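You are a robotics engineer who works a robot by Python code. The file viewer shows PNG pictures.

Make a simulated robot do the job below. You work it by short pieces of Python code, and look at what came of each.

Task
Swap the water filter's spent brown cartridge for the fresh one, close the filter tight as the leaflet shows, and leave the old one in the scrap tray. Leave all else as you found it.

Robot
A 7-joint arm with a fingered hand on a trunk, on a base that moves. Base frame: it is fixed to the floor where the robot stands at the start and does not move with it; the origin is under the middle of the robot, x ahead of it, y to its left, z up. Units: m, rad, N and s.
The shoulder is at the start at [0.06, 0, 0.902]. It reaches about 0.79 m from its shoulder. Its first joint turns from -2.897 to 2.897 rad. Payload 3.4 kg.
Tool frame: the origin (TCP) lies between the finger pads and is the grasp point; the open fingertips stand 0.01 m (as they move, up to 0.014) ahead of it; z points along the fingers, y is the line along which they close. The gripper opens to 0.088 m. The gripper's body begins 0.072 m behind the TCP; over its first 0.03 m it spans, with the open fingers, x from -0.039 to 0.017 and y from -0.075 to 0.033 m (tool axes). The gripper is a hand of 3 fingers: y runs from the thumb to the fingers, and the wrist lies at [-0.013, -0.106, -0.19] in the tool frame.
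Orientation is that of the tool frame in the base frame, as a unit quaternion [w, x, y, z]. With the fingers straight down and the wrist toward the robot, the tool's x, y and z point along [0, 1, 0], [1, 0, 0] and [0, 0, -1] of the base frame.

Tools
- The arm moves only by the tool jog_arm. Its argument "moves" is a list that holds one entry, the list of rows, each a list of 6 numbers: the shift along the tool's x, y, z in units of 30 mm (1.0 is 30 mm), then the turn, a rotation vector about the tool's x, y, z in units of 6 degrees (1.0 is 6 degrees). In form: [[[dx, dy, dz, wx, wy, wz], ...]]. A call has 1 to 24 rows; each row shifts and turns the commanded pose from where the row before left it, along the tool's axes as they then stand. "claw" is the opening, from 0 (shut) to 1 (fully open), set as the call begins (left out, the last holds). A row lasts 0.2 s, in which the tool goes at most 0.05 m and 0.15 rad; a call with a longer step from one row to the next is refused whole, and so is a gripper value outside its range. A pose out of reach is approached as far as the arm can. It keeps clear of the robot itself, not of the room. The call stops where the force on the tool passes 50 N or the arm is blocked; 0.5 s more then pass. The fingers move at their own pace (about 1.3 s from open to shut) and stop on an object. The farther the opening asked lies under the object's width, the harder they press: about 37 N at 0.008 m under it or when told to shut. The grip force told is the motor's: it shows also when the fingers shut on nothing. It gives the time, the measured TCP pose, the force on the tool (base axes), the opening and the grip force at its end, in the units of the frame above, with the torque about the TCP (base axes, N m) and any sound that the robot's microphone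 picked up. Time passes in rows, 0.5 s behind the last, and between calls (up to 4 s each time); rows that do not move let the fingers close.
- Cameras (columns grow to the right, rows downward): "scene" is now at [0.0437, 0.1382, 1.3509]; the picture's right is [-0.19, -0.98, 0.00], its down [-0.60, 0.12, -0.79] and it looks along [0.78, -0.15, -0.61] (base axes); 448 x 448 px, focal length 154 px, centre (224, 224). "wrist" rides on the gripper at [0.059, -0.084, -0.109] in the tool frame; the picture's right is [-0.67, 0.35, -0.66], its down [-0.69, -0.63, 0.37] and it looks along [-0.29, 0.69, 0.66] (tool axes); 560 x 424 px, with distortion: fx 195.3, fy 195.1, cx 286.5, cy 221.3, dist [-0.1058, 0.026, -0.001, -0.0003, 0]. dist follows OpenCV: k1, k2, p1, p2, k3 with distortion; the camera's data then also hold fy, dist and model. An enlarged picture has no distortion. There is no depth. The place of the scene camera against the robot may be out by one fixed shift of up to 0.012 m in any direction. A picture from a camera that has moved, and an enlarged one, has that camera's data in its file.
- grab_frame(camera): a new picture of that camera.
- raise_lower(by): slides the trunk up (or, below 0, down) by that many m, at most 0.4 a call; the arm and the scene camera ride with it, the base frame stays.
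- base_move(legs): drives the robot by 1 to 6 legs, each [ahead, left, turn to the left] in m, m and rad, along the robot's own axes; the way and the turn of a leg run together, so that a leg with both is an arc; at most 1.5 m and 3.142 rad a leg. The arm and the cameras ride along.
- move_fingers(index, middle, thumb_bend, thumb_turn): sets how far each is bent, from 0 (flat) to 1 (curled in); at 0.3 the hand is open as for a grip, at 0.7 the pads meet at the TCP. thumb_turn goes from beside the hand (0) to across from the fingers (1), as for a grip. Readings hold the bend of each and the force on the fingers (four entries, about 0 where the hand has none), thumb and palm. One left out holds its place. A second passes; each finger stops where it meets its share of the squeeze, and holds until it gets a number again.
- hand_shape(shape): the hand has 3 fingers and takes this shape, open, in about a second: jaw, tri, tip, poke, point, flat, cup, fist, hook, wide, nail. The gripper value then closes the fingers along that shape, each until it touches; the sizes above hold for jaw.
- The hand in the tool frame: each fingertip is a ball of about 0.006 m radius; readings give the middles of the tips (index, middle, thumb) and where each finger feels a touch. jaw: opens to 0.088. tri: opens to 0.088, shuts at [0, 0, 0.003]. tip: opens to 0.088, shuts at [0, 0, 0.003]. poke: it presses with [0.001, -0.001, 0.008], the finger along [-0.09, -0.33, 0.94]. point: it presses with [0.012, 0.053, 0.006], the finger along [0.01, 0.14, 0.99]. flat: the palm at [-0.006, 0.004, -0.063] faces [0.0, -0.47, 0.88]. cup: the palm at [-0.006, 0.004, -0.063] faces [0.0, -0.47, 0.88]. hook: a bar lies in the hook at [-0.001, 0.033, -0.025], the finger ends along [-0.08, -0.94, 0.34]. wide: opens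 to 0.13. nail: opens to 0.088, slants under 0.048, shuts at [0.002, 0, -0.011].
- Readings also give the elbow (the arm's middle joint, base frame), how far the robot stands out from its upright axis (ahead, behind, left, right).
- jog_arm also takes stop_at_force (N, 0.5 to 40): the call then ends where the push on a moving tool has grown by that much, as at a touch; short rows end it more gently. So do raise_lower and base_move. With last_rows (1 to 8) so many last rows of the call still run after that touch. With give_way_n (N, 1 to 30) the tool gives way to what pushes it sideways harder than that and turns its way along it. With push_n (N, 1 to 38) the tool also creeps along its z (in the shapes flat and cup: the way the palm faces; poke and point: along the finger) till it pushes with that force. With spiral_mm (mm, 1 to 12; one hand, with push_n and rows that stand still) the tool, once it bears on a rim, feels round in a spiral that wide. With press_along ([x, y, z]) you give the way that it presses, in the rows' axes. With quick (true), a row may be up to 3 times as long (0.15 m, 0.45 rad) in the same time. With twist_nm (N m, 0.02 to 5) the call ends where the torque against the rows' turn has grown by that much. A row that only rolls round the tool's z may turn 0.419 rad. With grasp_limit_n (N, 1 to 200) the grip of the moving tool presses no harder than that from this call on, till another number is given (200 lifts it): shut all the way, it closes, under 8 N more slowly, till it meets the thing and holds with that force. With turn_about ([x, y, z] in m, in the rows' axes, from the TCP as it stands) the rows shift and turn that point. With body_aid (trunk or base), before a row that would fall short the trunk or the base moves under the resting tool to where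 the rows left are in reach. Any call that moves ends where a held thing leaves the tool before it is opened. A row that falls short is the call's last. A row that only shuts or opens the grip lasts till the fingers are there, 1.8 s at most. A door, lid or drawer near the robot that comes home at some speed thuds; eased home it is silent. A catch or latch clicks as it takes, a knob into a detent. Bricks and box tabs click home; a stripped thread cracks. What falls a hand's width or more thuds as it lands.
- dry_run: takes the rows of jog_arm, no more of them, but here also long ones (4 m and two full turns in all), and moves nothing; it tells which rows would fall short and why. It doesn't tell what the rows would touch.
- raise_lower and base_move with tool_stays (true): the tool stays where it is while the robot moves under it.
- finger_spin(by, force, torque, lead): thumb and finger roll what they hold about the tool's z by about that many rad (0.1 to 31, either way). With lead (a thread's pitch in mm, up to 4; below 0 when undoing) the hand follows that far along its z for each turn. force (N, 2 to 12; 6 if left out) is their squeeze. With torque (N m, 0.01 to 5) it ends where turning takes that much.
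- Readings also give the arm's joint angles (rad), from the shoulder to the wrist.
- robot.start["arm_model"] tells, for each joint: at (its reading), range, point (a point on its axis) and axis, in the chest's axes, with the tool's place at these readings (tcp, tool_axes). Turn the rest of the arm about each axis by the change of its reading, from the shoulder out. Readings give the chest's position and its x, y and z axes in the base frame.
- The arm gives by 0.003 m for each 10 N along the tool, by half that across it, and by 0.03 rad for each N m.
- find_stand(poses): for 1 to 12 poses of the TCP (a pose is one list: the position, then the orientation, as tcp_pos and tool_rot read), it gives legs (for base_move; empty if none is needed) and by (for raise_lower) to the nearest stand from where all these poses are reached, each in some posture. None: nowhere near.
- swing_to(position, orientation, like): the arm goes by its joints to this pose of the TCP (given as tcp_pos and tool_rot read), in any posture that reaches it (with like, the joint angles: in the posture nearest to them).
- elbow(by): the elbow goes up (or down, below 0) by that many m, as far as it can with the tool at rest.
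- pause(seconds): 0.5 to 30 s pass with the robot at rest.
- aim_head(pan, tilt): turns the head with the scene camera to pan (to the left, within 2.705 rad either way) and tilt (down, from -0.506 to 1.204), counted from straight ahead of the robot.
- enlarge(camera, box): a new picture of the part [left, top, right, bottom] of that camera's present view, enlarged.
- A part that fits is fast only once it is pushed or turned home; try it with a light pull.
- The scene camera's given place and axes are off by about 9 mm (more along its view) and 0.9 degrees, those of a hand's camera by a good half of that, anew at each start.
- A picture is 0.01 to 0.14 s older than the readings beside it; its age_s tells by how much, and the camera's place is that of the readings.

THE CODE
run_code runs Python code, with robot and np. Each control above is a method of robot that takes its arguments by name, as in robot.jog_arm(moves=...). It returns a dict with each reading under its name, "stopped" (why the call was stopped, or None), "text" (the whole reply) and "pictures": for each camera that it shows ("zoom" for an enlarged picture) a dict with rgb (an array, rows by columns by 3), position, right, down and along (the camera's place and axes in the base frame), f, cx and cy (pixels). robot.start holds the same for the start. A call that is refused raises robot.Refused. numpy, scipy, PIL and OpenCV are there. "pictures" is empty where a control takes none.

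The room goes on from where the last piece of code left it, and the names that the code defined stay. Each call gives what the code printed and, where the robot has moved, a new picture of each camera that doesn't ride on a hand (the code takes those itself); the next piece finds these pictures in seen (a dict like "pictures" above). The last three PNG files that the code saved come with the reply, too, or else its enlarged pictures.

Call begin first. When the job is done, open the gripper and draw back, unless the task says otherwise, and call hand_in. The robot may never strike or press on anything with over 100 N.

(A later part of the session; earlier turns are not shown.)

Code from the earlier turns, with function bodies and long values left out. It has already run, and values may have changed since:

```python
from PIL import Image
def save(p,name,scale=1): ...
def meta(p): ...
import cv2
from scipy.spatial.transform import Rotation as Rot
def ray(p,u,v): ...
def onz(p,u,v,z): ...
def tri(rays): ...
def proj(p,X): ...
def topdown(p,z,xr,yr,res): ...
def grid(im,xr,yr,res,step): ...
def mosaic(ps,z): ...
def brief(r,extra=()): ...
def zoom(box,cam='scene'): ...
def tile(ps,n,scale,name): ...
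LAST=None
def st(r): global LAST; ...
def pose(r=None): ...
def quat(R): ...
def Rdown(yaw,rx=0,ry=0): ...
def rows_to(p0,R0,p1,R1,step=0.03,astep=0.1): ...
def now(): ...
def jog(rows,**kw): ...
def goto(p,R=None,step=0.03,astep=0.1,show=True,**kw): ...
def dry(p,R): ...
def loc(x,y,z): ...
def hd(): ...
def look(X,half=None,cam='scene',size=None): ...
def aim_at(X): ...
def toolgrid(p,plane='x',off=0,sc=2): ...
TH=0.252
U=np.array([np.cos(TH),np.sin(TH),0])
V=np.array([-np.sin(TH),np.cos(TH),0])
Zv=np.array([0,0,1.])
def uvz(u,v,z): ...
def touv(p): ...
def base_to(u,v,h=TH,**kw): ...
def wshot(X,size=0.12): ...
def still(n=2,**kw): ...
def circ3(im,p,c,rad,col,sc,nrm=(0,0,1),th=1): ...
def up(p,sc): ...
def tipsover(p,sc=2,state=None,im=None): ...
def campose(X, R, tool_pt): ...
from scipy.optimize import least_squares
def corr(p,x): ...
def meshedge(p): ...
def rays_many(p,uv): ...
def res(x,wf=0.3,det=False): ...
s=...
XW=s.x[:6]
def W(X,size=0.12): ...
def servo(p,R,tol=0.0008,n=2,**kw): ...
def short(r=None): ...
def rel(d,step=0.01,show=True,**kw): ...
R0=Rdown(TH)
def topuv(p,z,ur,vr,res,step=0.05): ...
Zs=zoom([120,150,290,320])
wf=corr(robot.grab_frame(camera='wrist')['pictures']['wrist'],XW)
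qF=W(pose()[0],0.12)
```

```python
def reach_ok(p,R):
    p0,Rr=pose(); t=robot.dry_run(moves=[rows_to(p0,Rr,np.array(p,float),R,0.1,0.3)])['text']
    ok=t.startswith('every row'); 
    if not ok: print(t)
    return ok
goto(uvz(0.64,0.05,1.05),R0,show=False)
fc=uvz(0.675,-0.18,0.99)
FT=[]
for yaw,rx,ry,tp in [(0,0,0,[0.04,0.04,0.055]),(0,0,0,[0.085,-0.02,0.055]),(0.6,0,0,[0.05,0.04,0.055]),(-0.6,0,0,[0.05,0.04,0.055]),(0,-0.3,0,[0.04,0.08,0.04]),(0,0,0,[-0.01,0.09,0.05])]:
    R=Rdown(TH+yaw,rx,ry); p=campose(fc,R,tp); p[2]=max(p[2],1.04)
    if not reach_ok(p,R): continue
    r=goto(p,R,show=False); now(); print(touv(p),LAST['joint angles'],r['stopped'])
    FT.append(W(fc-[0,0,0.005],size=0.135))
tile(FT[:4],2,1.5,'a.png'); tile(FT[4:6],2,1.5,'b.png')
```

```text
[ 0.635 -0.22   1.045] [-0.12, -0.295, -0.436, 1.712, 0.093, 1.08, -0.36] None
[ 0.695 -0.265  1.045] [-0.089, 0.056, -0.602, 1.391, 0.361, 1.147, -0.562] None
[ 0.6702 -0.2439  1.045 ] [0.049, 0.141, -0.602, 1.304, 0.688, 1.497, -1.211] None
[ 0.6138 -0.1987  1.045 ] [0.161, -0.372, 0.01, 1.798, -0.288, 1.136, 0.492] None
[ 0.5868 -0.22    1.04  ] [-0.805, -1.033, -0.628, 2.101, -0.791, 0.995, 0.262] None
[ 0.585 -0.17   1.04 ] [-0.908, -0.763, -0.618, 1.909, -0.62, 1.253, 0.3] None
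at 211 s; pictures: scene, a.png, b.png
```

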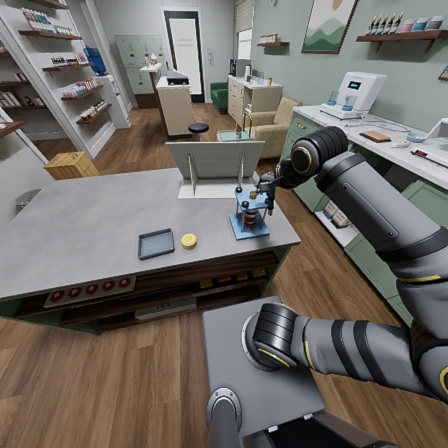

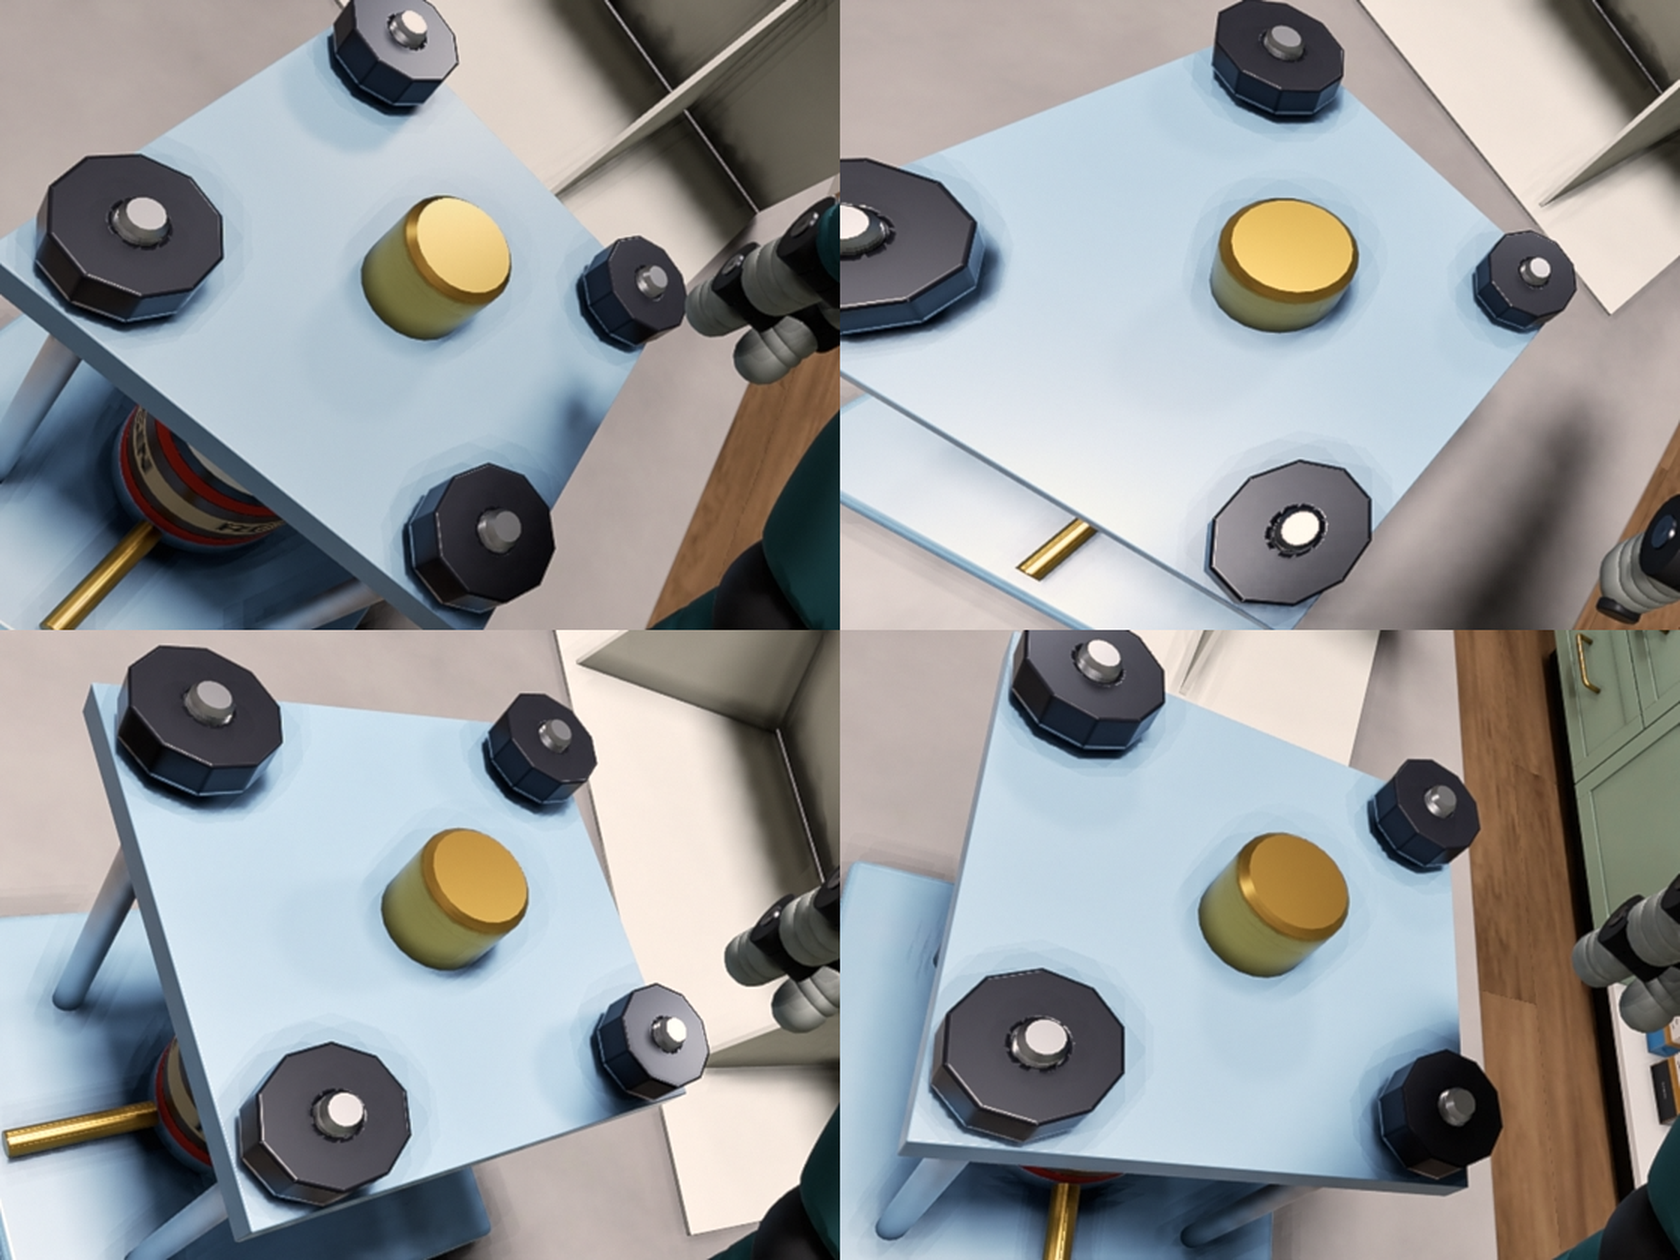

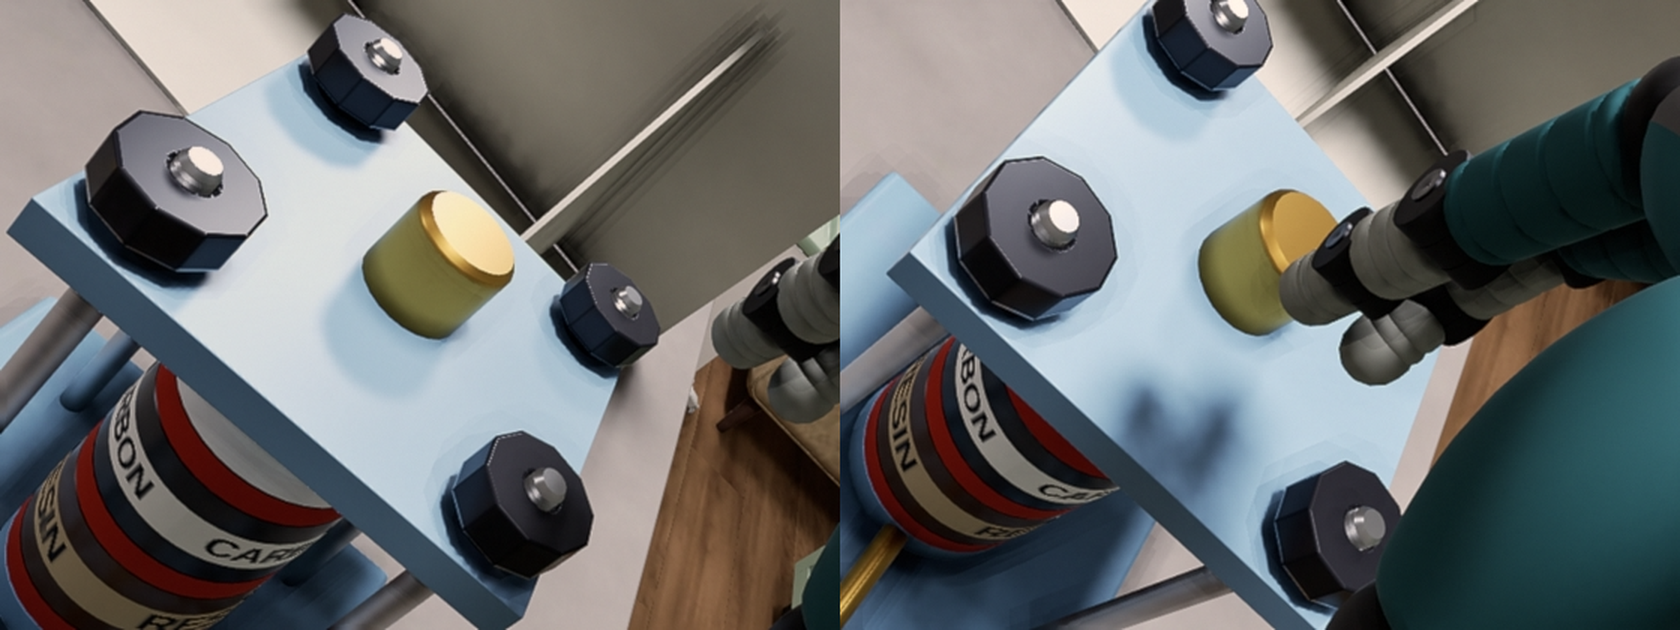

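```python
OB=[{'NL':(146,213),'FL':(412,25),'FR':(654,278),'NR':(503,526),'K':(462,243)},
{'NL':(12,219),'FL':(446,38),'FR':(699,268),'NR':(460,528),'K':(448,244)},
{'NL':(211,65),'FL':(559,103),'FR':(674,399),'NR':(344,480),'K':(480,246)},
{'NL':(206,406),'FL':(263,24),'FR':(602,167),'NR':(621,474),'K':(460,246)},
{'NL':(203,162),'FL':(388,50),'FR':(631,298),'NR':(551,487),'K':(473,234)},
{'NL':(224,214),'FL':(395,8),'NR':(529,524)}]
SG={'NL':(-1,1),'FL':(1,1),'FR':(1,-1),'NR':(-1,-1),'K':(0,0)}
for k in SG:
    x,e=tri([ray(p,(o[k][0]+.5)/1.5-.5,(o[k][1]+.5)/1.5-.5) for p,o in zip(FT,OB) if k in o]); print(k,touv(x),np.round(e,4))
def rodpt(y,k):
    a=np.array([np.cos(y[3]),np.sin(y[3]),0]);b=np.array([-a[1],a[0],0])
    return y[:3]+y[4]*(SG[k][0]*a+SG[k][1]*b)+(y[5]*Zv if k=='K' else 0)
def res2(x,det=False):
    out=[res(x[:10],0.3)]
    for p,o in zip(FT,OB):
        q=corr(p['raw'],x[:6]); ee=[]
        for k,uv in o.items():
            X=rodpt(x[10:],k); e=(proj(q,X)-((np.array(uv)+.5)/1.5-.5))/q['f']*((X-q['position'])@q['along'])*1000; ee.append(e)
        ee=np.array(ee); m=ee.mean(0)
        out+= [m*1.5,((ee-m)*4).ravel()]
        if det: print(m.round(2),np.abs(ee-m).max().round(2))
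    return np.concatenate(out)
s2=least_squares(res2,np.r_[s.x,fc,TH,0.042,0.004],x_scale=0.001); print(s2.x); res2(s2.x,True); res(s2.x[:10],0.3,True)
XW=s2.x[:6]; FY=s2.x[10:]; print(touv(FY[:3]))
ROD={k:rodpt(FY,k) for k in SG}
for k in SG: print(k,touv(ROD[k]))
```

```text
NL [ 0.6359 -0.1315  0.9999] [0.001  0.0015 0.0011 0.0011 0.0007 0.0006]
FL [ 0.7202 -0.1319  1.    ] [0.0009 0.0008 0.0006 0.0011 0.0008 0.0002]
FR [ 0.7202 -0.2164  0.9991] [0.001  0.0007 0.0004 0.0007 0.0001]
NR [ 0.6354 -0.2163  0.9985] [0.0009 0.0003 0.0002 0.001  0.0005 0.0005]
K [ 0.6775 -0.1736  1.0039] [0.0009 0.0009 0.0007 0.0018 0.0004]
[-0.0024  0.0037 -0.0008 -0.0011  0.0013  0.0043  0.7086  0.7287  0.8564  0.0182  0.7    -0.0002  0.9973  0.2475  0.0424  0.0041]
[ 0.96 -0.12] 0.24
[0.22 0.76] 1.72
[0.26 0.32] 0.56
[-0.65  0.38] 0.79
[0.08 0.3 ] 0.71
[-0.56  0.59] 0.48
[(np.float64(0.01), np.float64(0.39)), (np.float64(0.09), np.float64(0.86)), (np.float64(0.05), np.float64(0.79)), (np.float64(0.06), np.float64(0.32)), (np.float64(0.02), np.float64(0.45)), (np.float64(-0.01), np.float64(0.45)), (np.float64(0.06), np.float64(0.64)), (np.float64(-0.12), np.float64(0.96)), (np.float64(-0.05), np.float64(0.7)), (np.float64(-0.18), np.float64(0.9)), (np.float64(0.16), np.float64(0.72)), (np.float64(-0.08), np.float64(0.7))] [array([1.2, 0.9]), array([0.4, 0.4]), array([0.6, 1.4]), array([ 0.9, -0.2]), array([1.1, 0.3]), array([1.5, 0.2]), array([1.2, 1. ]), array([2.4, 0.8])]
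[ 0.6778 -0.1748  0.9973]
NL [ 0.6356 -0.1321  0.9973]
FL [ 0.7205 -0.1325  0.9973]
FR [ 0.7201 -0.2174  0.9973]
NR [ 0.6352 -0.217   0.9973]
K [ 0.6778 -0.1748  1.0014]
at 211 s; pictures: none, as the robot has not moved
```

```python
RZ=FY[2]; FC=FY[:3]*[1,1,0]; TF=FY[3]
ims=[]
for p in [FT[4],FT[0]]:
    q=corr(p['raw'],XW); 
    im=up(q,2)
    for k in ['NL','FL','FR','NR']:
        circ3(im,q,ROD[k],0.0028,(255,0,0),2); circ3(im,q,ROD[k]-[0,0,0.0035],0.014,(0,255,0),2); circ3(im,q,ROD[k]-[0,0,0.0135],0.014,(255,255,0),2)
    circ3(im,q,ROD['K'],0.010,(255,0,0),2); circ3(im,q,FC+[0,0,0.980],0.012,(255,0,0),2)
    for z in [0.980,0.970]:
        pts=np.array([(proj(q,FC+Rot.from_euler('z',TF).apply([a*0.055,b*0.055,z]))+.5)*2 for a,b in [(1,1),(1,-1),(-1,-1),(-1,1)]]); cv2.polylines(im,[pts.astype(np.int32)],True,(255,0,255),1)
    ims.append({'rgb':im})
tile(ims,1,1,'a.png')
r=st(robot.swing_to(position=uvz(0.66,-0.13,1.05).tolist(),orientation=quat(Rdown(TH)),like=[0.1,-0.2,-0.1,1.6,0.1,1.1,-0.2])); short(r); print(r['joint angles'])
r=st(robot.hand_shape(shape='tip')); print(r['fingertips'],r['finger_gap'])
r=still(5,claw=0.45); print(r['fingertips'],r['finger_gap'])
r=still(5,claw=0.3); print(r['fingertips'],r['finger_gap'])
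q=W(pose()[0],0.1); Image.fromarray(tipsover(q,2,LAST)).save('b.png')
```

```text
t213 uvz [ 0.6592 -0.1296  1.0495] rot [0.001 0.002 0.001] F [0.5, -0.3, -0.1] M [0.0, 0.02, 0.0] gap 0.0785 grip 0.1 ff [0.0, 0.1, 0.1, 0.1, 0.0, 0.0]
[0.077, -0.239, -0.019, 1.669, 0.065, 1.072, -0.112]
[[-0.0006, 0.0494, 0.002], [-0.0072, -0.0017, -0.0345], [-0.0005, -0.0507, 0.0011]] 0.0808
[[-0.0001, 0.026, 0.0038], [-0.0086, -0.0037, -0.0389], [0.0005, -0.027, 0.0023]] 0.04
[[-0.0001, 0.0185, 0.0029], [-0.006, -0.0034, -0.0401], [0.0003, -0.0198, 0.0025]] 0.0266
at 218 s; pictures: scene, a.png, b.png
```

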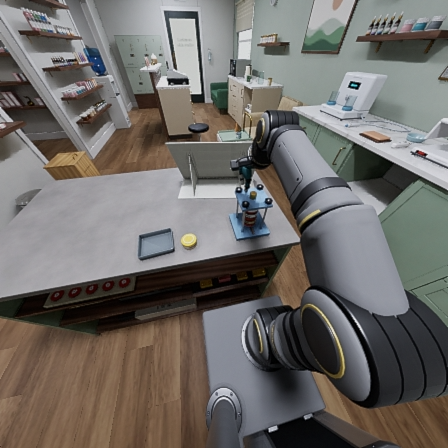

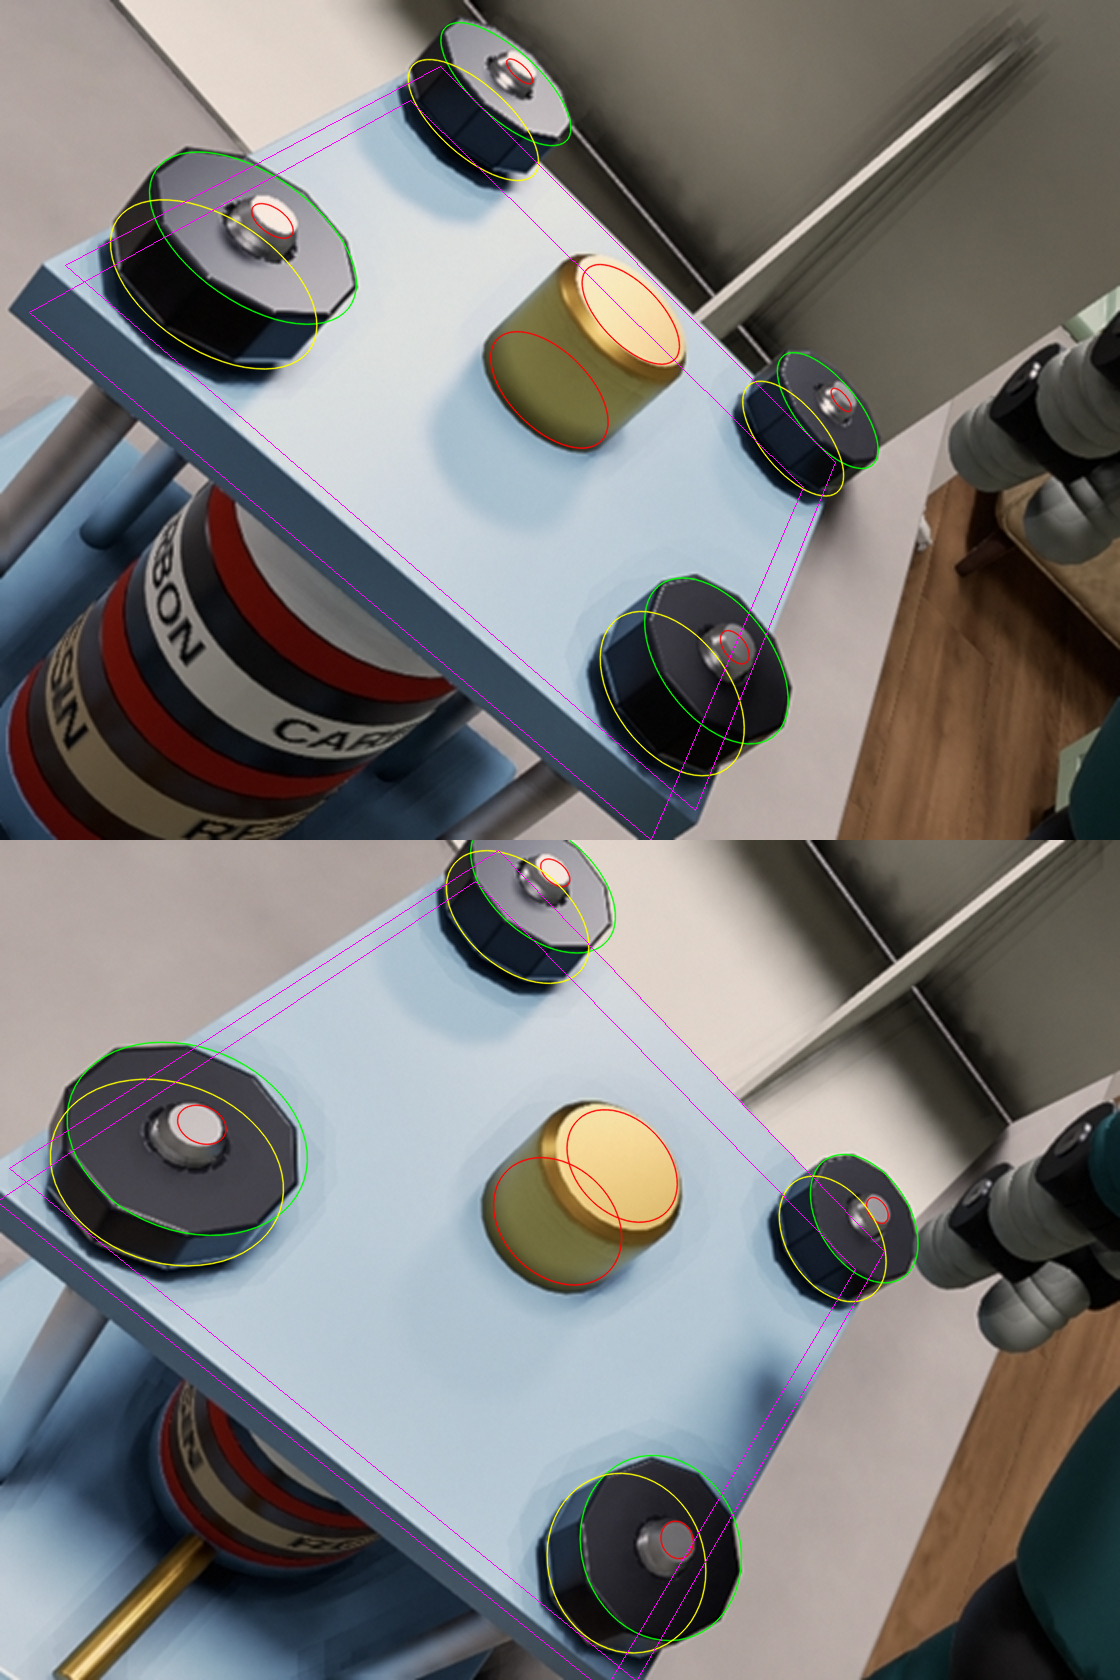

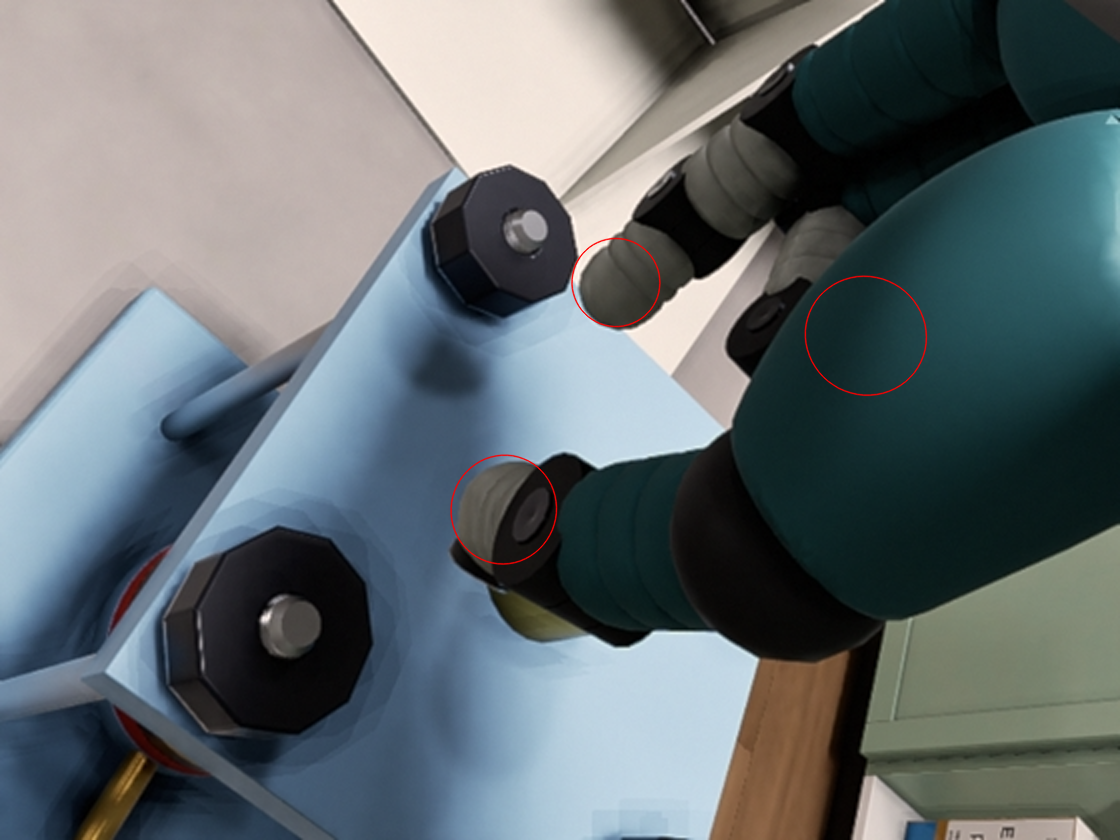

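```python
R0=Rdown(TF)
def at(k,z): return ROD[k]*[1,1,0]+[0,0,z]
still(3,claw=0.5)
servo(at('NL',1.02),R0)
servo(at('NL',0.992),R0,step=0.005,stop_at_force=4)
q=W(pose()[0],0.08); im=tipsover(q,2,LAST); circ3(im,q,at('NL',0.9938),0.014,(0,255,0),2); Image.fromarray(im).save('a.png')
save(look(at('NL',0.99),size=0.2),'b.png',2)
```

```text
t221 uvz [ 0.6363 -0.1321  1.0197] rot [-0.002  0.001  0.008] F [0.4, -0.8, 0.2] M [0.0, -0.03, 0.0] gap 0.0431 grip 0.0 ff [0.1, 0.0, 0.0, 0.0, 0.1, 0.0]
t224 uvz [ 0.6352 -0.1315  0.9919] rot [-0.001 -0.004  0.008] F [0.6, -0.7, -0.3] M [0.03, 0.02, -0.01] gap 0.0431 grip 0.0 ff [0.0, 0.0, 0.0, 0.0, 0.0, 0.0]
at 224 s; pictures: scene, a.png, b.png
```

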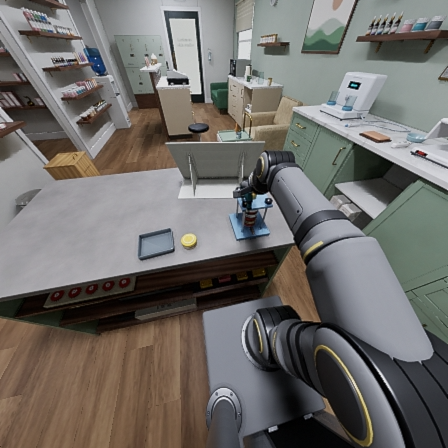

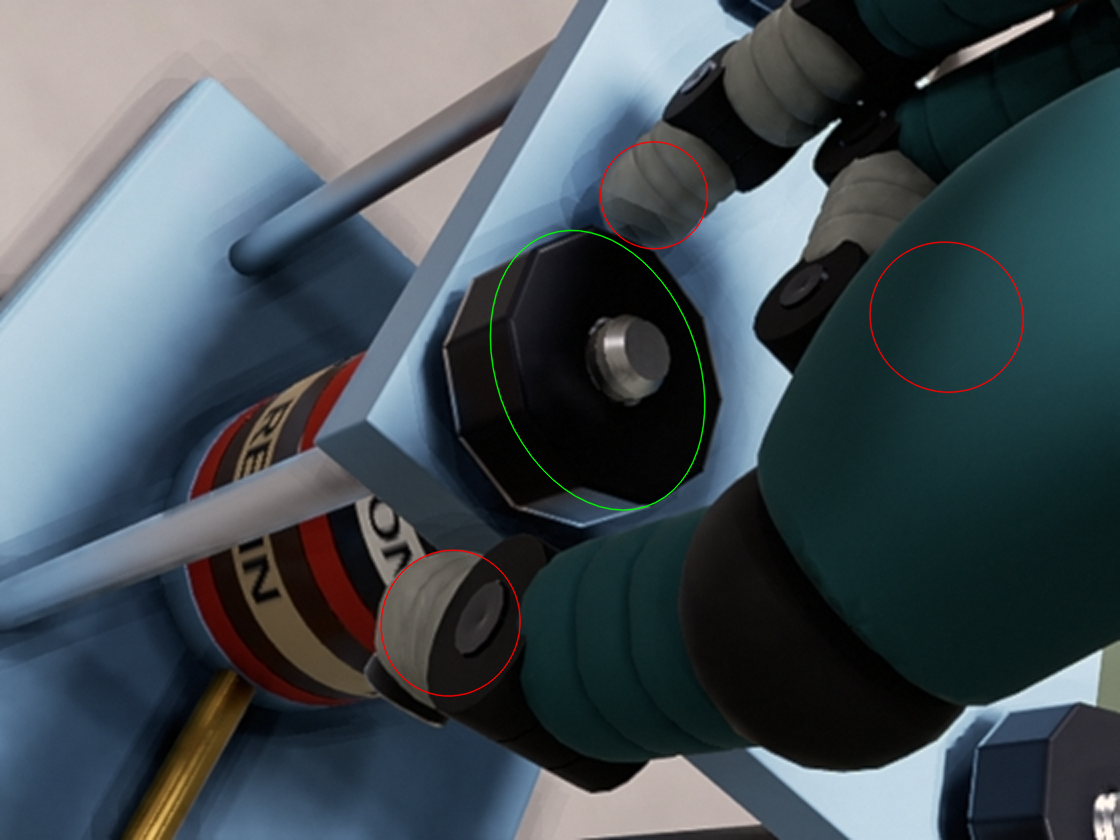

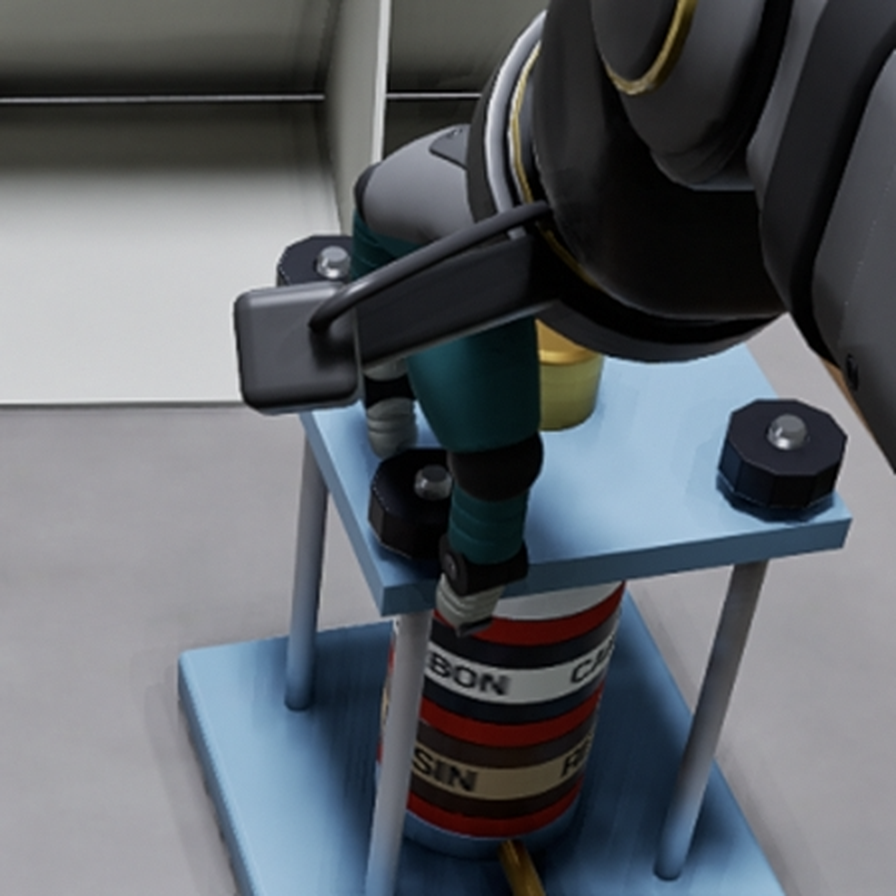

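```python
qa=W(pose()[0],0.08)
r=st(robot.finger_spin(by=-1.0,force=10)); short(r); print(r['fingertips'])
qb=W(pose()[0],0.08); tile([qa,qb],2,1.5,'a.png')
```

```text
t232 uvz [ 0.6352 -0.1312  0.9918] rot [-0.002 -0.003  0.008] F [0.0, -0.4, -0.1] M [-0.02, 0.0, -0.03] gap 0.0318 grip 0.0 ff [0.1, 0.1, 0.1, 0.0, 0.0, 0.0]
   >> mean force: [-0.43, -0.23, 0.04]
   >> fingers rolled: -0.611
   >> strokes: 2
   >> stopped: it turns too hard, or the strokes slip, at about 0.16 N m
[[0.0047, 0.0221, 0.004], [-0.007, -0.0035, -0.0414], [-0.0045, -0.0207, 0.0015]]
at 232 s; pictures: scene, a.png
```

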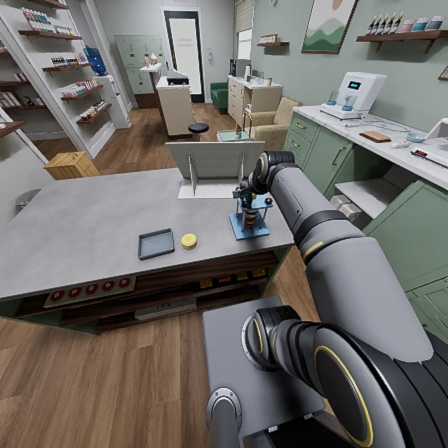

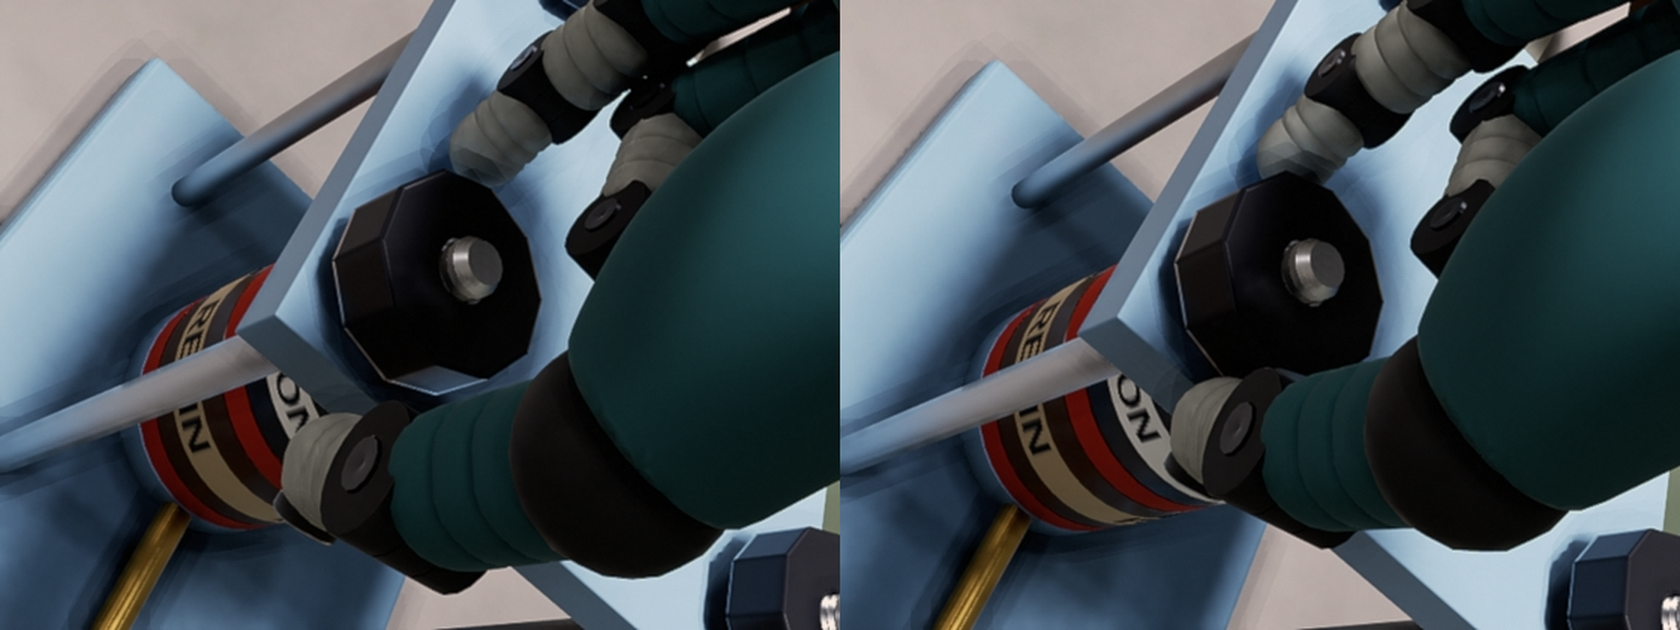

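```python
still(3,claw=0.5); rel([0,0,0.025],show=False)
st(robot.hand_shape(shape='jaw')); still(4,claw=0.5)
def nutpose(k,z,yaw,off=(-0.0012,-0.001)):
    R=Rdown(TF+yaw); return at(k,z)-R.apply([off[0],off[1],0]),R
p,R=nutpose('NL',1.015,-0.4); servo(p,R)
p,R=nutpose('NL',0.9925,-0.4); servo(p,R,step=0.005,stop_at_force=4)
short(still(5,claw=0,grasp_limit_n=10)); print(LAST['fingertips'])
short(still(5,claw=0,grasp_limit_n=25)); print(LAST['fingertips'])
qa=W(pose()[0],0.08); save(qa,'a.png',1.5)
```

```text
t239 uvz [ 0.6384 -0.1311  1.0143] rot [0.003 0.    0.411] F [0.0, 0.6, 0.5] M [0.01, 0.02, 0.0] gap 0.0439 grip 0.0 ff [0.1, 0.1, 0.0, 0.0, 0.1, 0.0]
t242 uvz [ 0.6367 -0.1312  0.9929] rot [ 0.002 -0.004  0.402] F [0.1, -0.1, 0.1] M [0.02, -0.02, 0.03] gap 0.0439 grip 0.1 ff [0.0, 0.0, 0.0, 0.1, 0.0, 0.0]
t244 uvz [ 0.6368 -0.1312  0.993 ] rot [ 0.002 -0.004  0.402] F [1.0, 0.3, -0.4] M [-0.01, -0.02, 0.0] gap 0.0199 grip 6.9 ff [4.7, 2.9, 0.1, 0.0, 6.9, 0.0]
   >> mean force: [0.04, 0.2, 0.18]
   >> touch: [[0.0043, 0.013, 0.0046], [-0.0081, 0.012, 0.0025], [-0.0005, -0.0141, 0.0025]]
[[0.0052, 0.017, 0.0036], [-0.0086, 0.0162, 0.003], [-0.0004, -0.0178, 0.0027]]
t245 uvz [ 0.6371 -0.1311  0.9928] rot [ 0.002 -0.004  0.402] F [0.7, 1.3, -0.1] M [0.0, -0.02, 0.02] gap 0.0186 grip 17.6 ff [10.4, 5.9, 0.0, 0.0, 16.2, 0.0]
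   >> mean force: [0.44, 0.56, 0.1]
   >> touch: [[0.0034, 0.0136, 0.0038], [-0.0079, 0.0113, 0.0031], [0.0008, -0.0141, 0.0035]]
[[0.0047, 0.0152, 0.0033], [-0.0094, 0.0151, 0.0025], [0.001, -0.0165, 0.0027]]
at 245 s; pictures: scene, a.png
```

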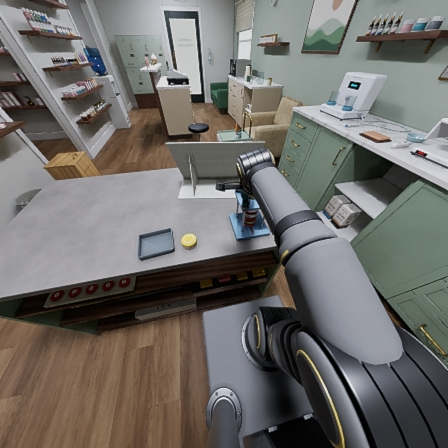

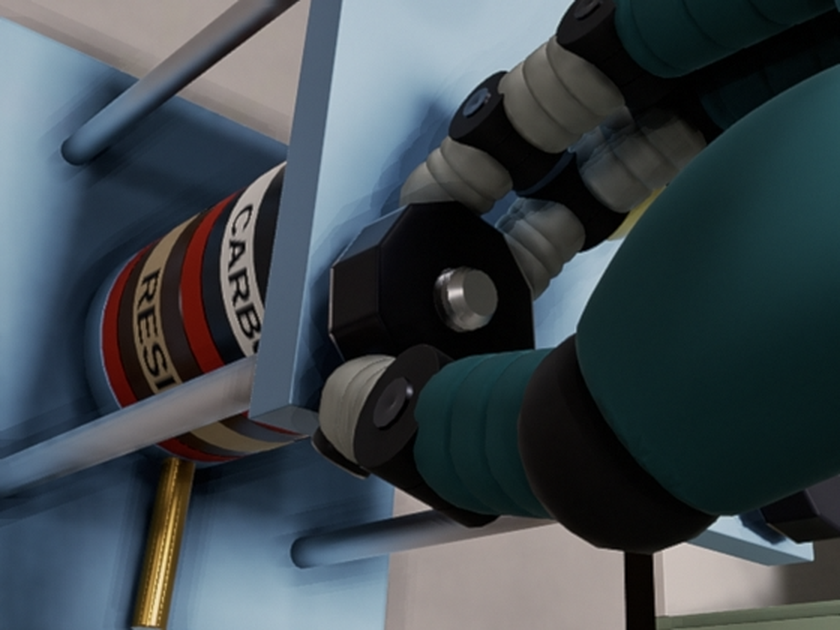

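```python
def twist(a,n=1,pad=2,off=(-0.0012,-0.001),dz=0,**kw):
    rows=[[0,0,dz/n/0.03,0,0,a/n/np.radians(6)]]*n+[[0]*6]*pad
    return st(robot.jog_arm(moves=[rows],turn_about=[off[0],off[1],0],**kw))
short(still(4,claw=0,grasp_limit_n=35))
for i in range(6):
    r=twist(-0.05); print(round((R0.inv()*pose()[1]).as_rotvec()[2],3),r['moment'],r.get('mean force'),r['finger_force'],r['stopped'])
    if abs(r['moment'][2])>0.7 or np.linalg.norm(r['ft_force'])>8: break
qb=W(pose()[0],0.08); tile([qa,qb],2,1.5,'a.png'); print(r.keys())
```

```text
t246 uvz [ 0.6377 -0.1299  0.9926] rot [ 0.002 -0.004  0.399] F [-0.2, 6.2, -0.1] M [0.03, 0.0, 0.03] gap 0.0156 grip 34.6 ff [24.3, 15.3, 0.0, 0.0, 31.5, 0.1]
   >> mean force: [-0.36, 2.33, -0.04]
   >> touch: [[0.0037, 0.0119, 0.0036], [-0.0084, 0.0138, 0.0032], [-0.0011, -0.0132, 0.0016]]
0.349 [0.02, 0.01, -0.05] [-1.14, 4.66, 0.15] 35.2 None
0.304 [0.03, -0.02, -0.1] [0.96, 4.32, 0.44] 34.8 None
0.253 [0.04, 0.0, -0.09] [-0.42, 3.52, 0.51] 35.1 None
0.205 [0.02, -0.02, -0.1] [1.33, 3.67, -0.13] 35.2 None
0.156 [-0.01, 0.0, -0.2] [-0.4, 4.19, -0.64] 34.5 None
0.109 [0.01, -0.08, -0.25] [0.53, 4.55, 0.23] 35.1 None
dict_keys(['stopped', 'text', 'time_s', 'tcp_pos', 'tool_rot', 'ft_force', 'mean force', 'moment', 'finger_gap', 'finger_force', 'shape', 'bend', 'finger forces', 'fingertips', 'touch', 'joint angles', 'elbow', "joints allow a turn about the tool's z of", 'trunk travel left (down, up)', 'robot x, y, heading', 'stands out', 'chest position', 'chest axes', 'head pan, tilt', 'pictures'])
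at 251 s; pictures: scene, a.png
```

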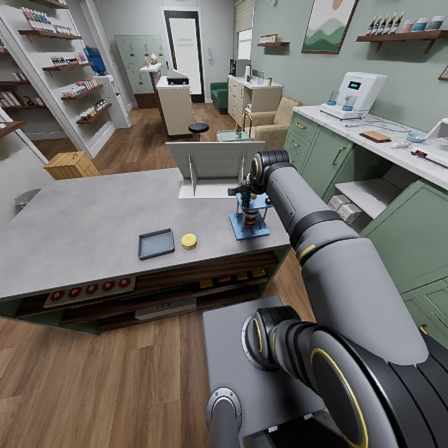

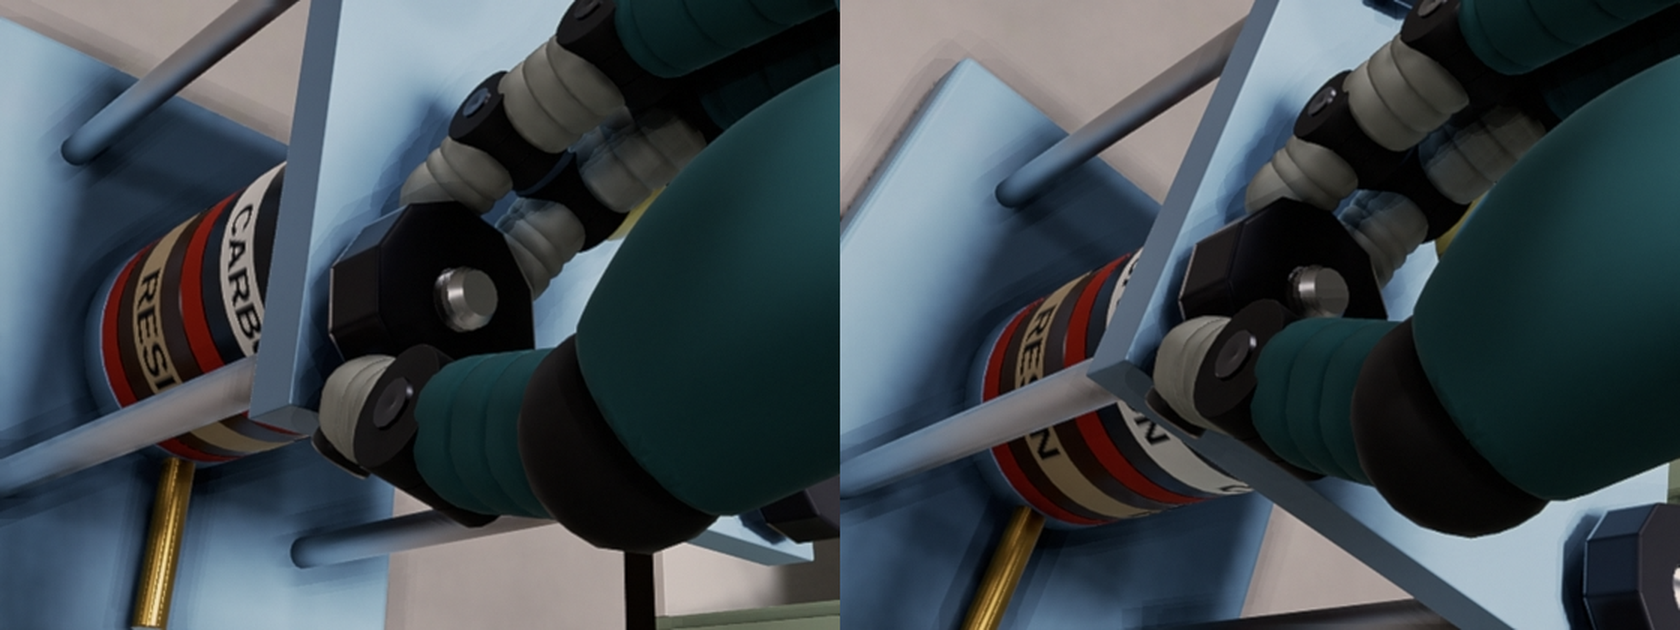

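```python
for i in range(8):
    r=twist(-0.05); print(round((R0.inv()*pose()[1]).as_rotvec()[2],3),r['moment'],r.get('mean force'),r['finger_force'],r['finger_gap'],r['fingertips'],r['stopped'])
    if abs(r['moment'][2])>0.7 or np.linalg.norm(r['mean force'])>8: break
qc=W(pose()[0],0.08); tile([qb,qc],2,1.5,'a.png')
```

```text
0.063 [0.03, 0.0, -0.39] [1.39, 4.95, 0.32] 34.7 0.0154 [[0.004, 0.0138, 0.0036], [-0.009, 0.0152, 0.0029], [0.0037, -0.0164, 0.0021]] None
0.015 [0.02, -0.01, -0.4] [0.87, 2.85, 0.07] 35.2 0.0157 [[0.0046, 0.0147, 0.0029], [-0.009, 0.0152, 0.0029], [0.0018, -0.0163, 0.0026]] None
-0.036 [0.01, -0.03, -0.41] [1.42, 2.14, -0.35] 35.0 0.0156 [[0.0044, 0.0148, 0.0032], [-0.009, 0.0152, 0.0029], [0.0034, -0.0159, 0.0013]] None
-0.088 [0.01, -0.02, -0.34] [0.24, 6.24, 0.14] 34.9 0.0163 [[0.0044, 0.0148, 0.0032], [-0.0083, 0.0157, 0.003], [0.0026, -0.0162, 0.0013]] None
-0.148 [0.04, 0.0, -0.29] [-1.97, 8.38, 0.07] 35.1 0.0157 [[0.005, 0.0122, 0.0017], [-0.0083, 0.0157, 0.003], [0.0008, -0.015, 0.0027]] None
at 254 s; pictures: scene, a.png
```

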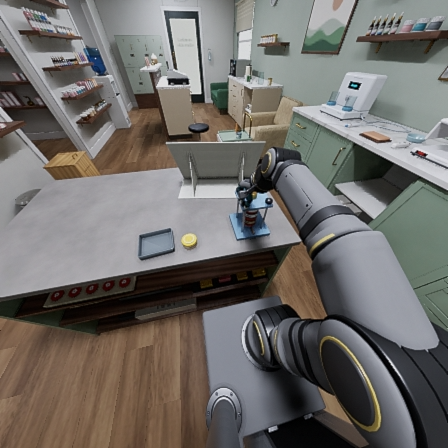

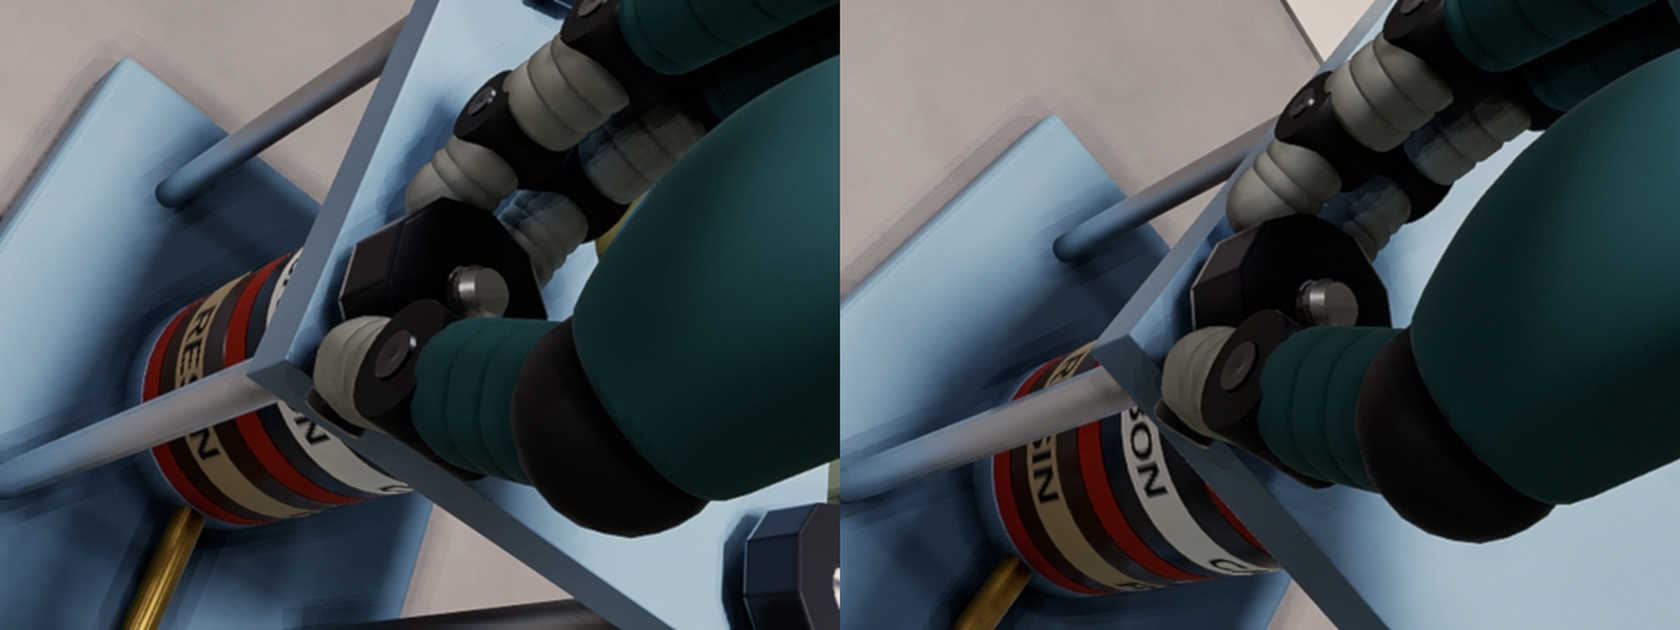

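```python
def plan(p,c,half=0.025,n=400,gain=1.0):
    cu=touv(c); im=topuv(p,c[2],(cu[0]-half,cu[0]+half),(cu[1]-half,cu[1]+half),2*half/n,step=None)[:n,:n]
    if gain!=1: im=(255*(im/255.)**(1/gain)).astype(np.uint8)
    im=np.ascontiguousarray(im)
    cv2.drawMarker(im,(n//2,n//2),(255,0,0),cv2.MARKER_CROSS,14,1)
    return {'rgb':im}
short(still(5,claw=0.5))
qd=W(pose()[0],0.08)
tile([plan(q,at('NL',0.9938),gain=1.8) for q in [qa,qb,qc,qd]],4,1,'a.png')
```

```text
t257 uvz [ 0.6355 -0.1278  0.991 ] rot [ 0.002  0.003 -0.144] F [0.4, -1.2, 0.3] M [0.03, 0.01, 0.02] gap 0.0448 grip 0.0 ff [0.0, 0.1, 0.0, 0.0, 0.0, 0.0]
   >> mean force: [-6.17, 5.09, 0.59]
at 257 s; pictures: scene, a.png
```

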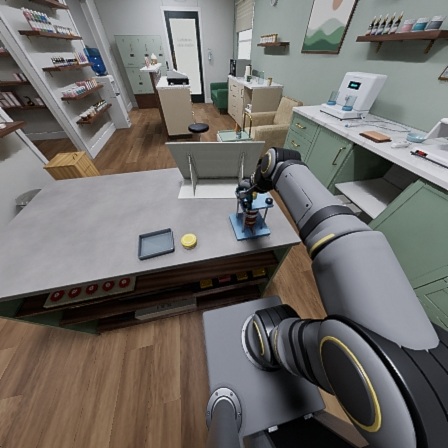

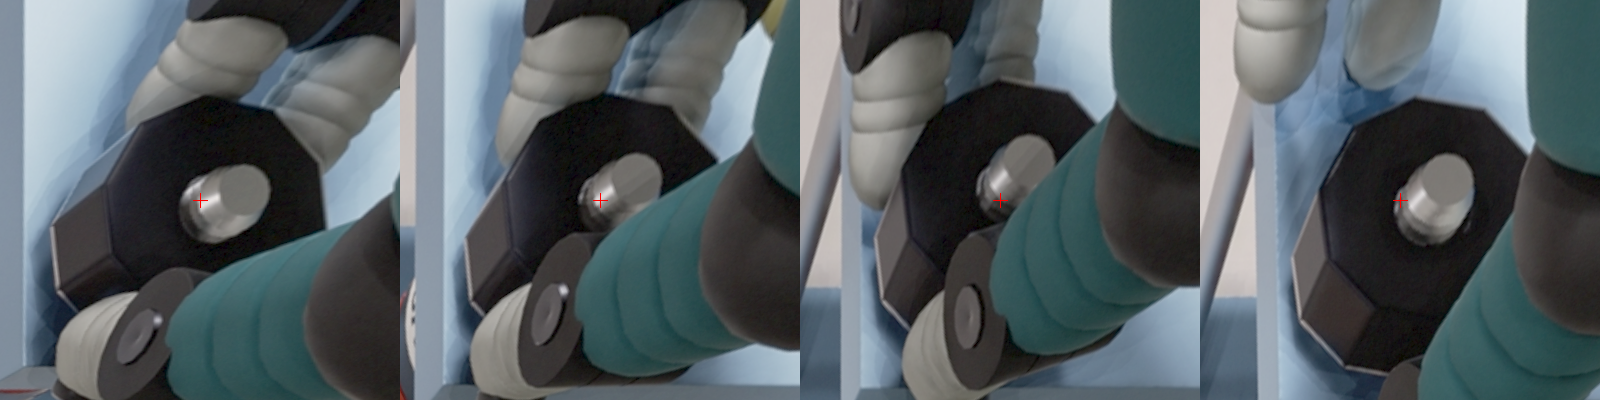

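```python
rel([0,0,0.04],show=False)
def overview():
    R=Rdown(TH); p=campose(fc,R,[0.04,0.04,0.055]); servo(p,R); now()
    return W(fc-[0,0,0.005],size=0.15)
qo=overview()
tile([plan(q,ROD[k],half=0.02,gain=1.5) for q in [corr(FT[0]['raw'],XW),qo] for k in ['NL','FL','FR','NR']],4,1,'a.png')
```

```text
t260 uvz [ 0.6353 -0.2203  1.0455] rot [0.002 0.006 0.003] F [-0.7, 0.9, -0.2] M [0.01, 0.01, -0.01] gap 0.0448 grip 0.1 ff [0.0, 0.0, 0.1, 0.0, 0.1, 0.1]
at 261 s; pictures: scene, a.png
```

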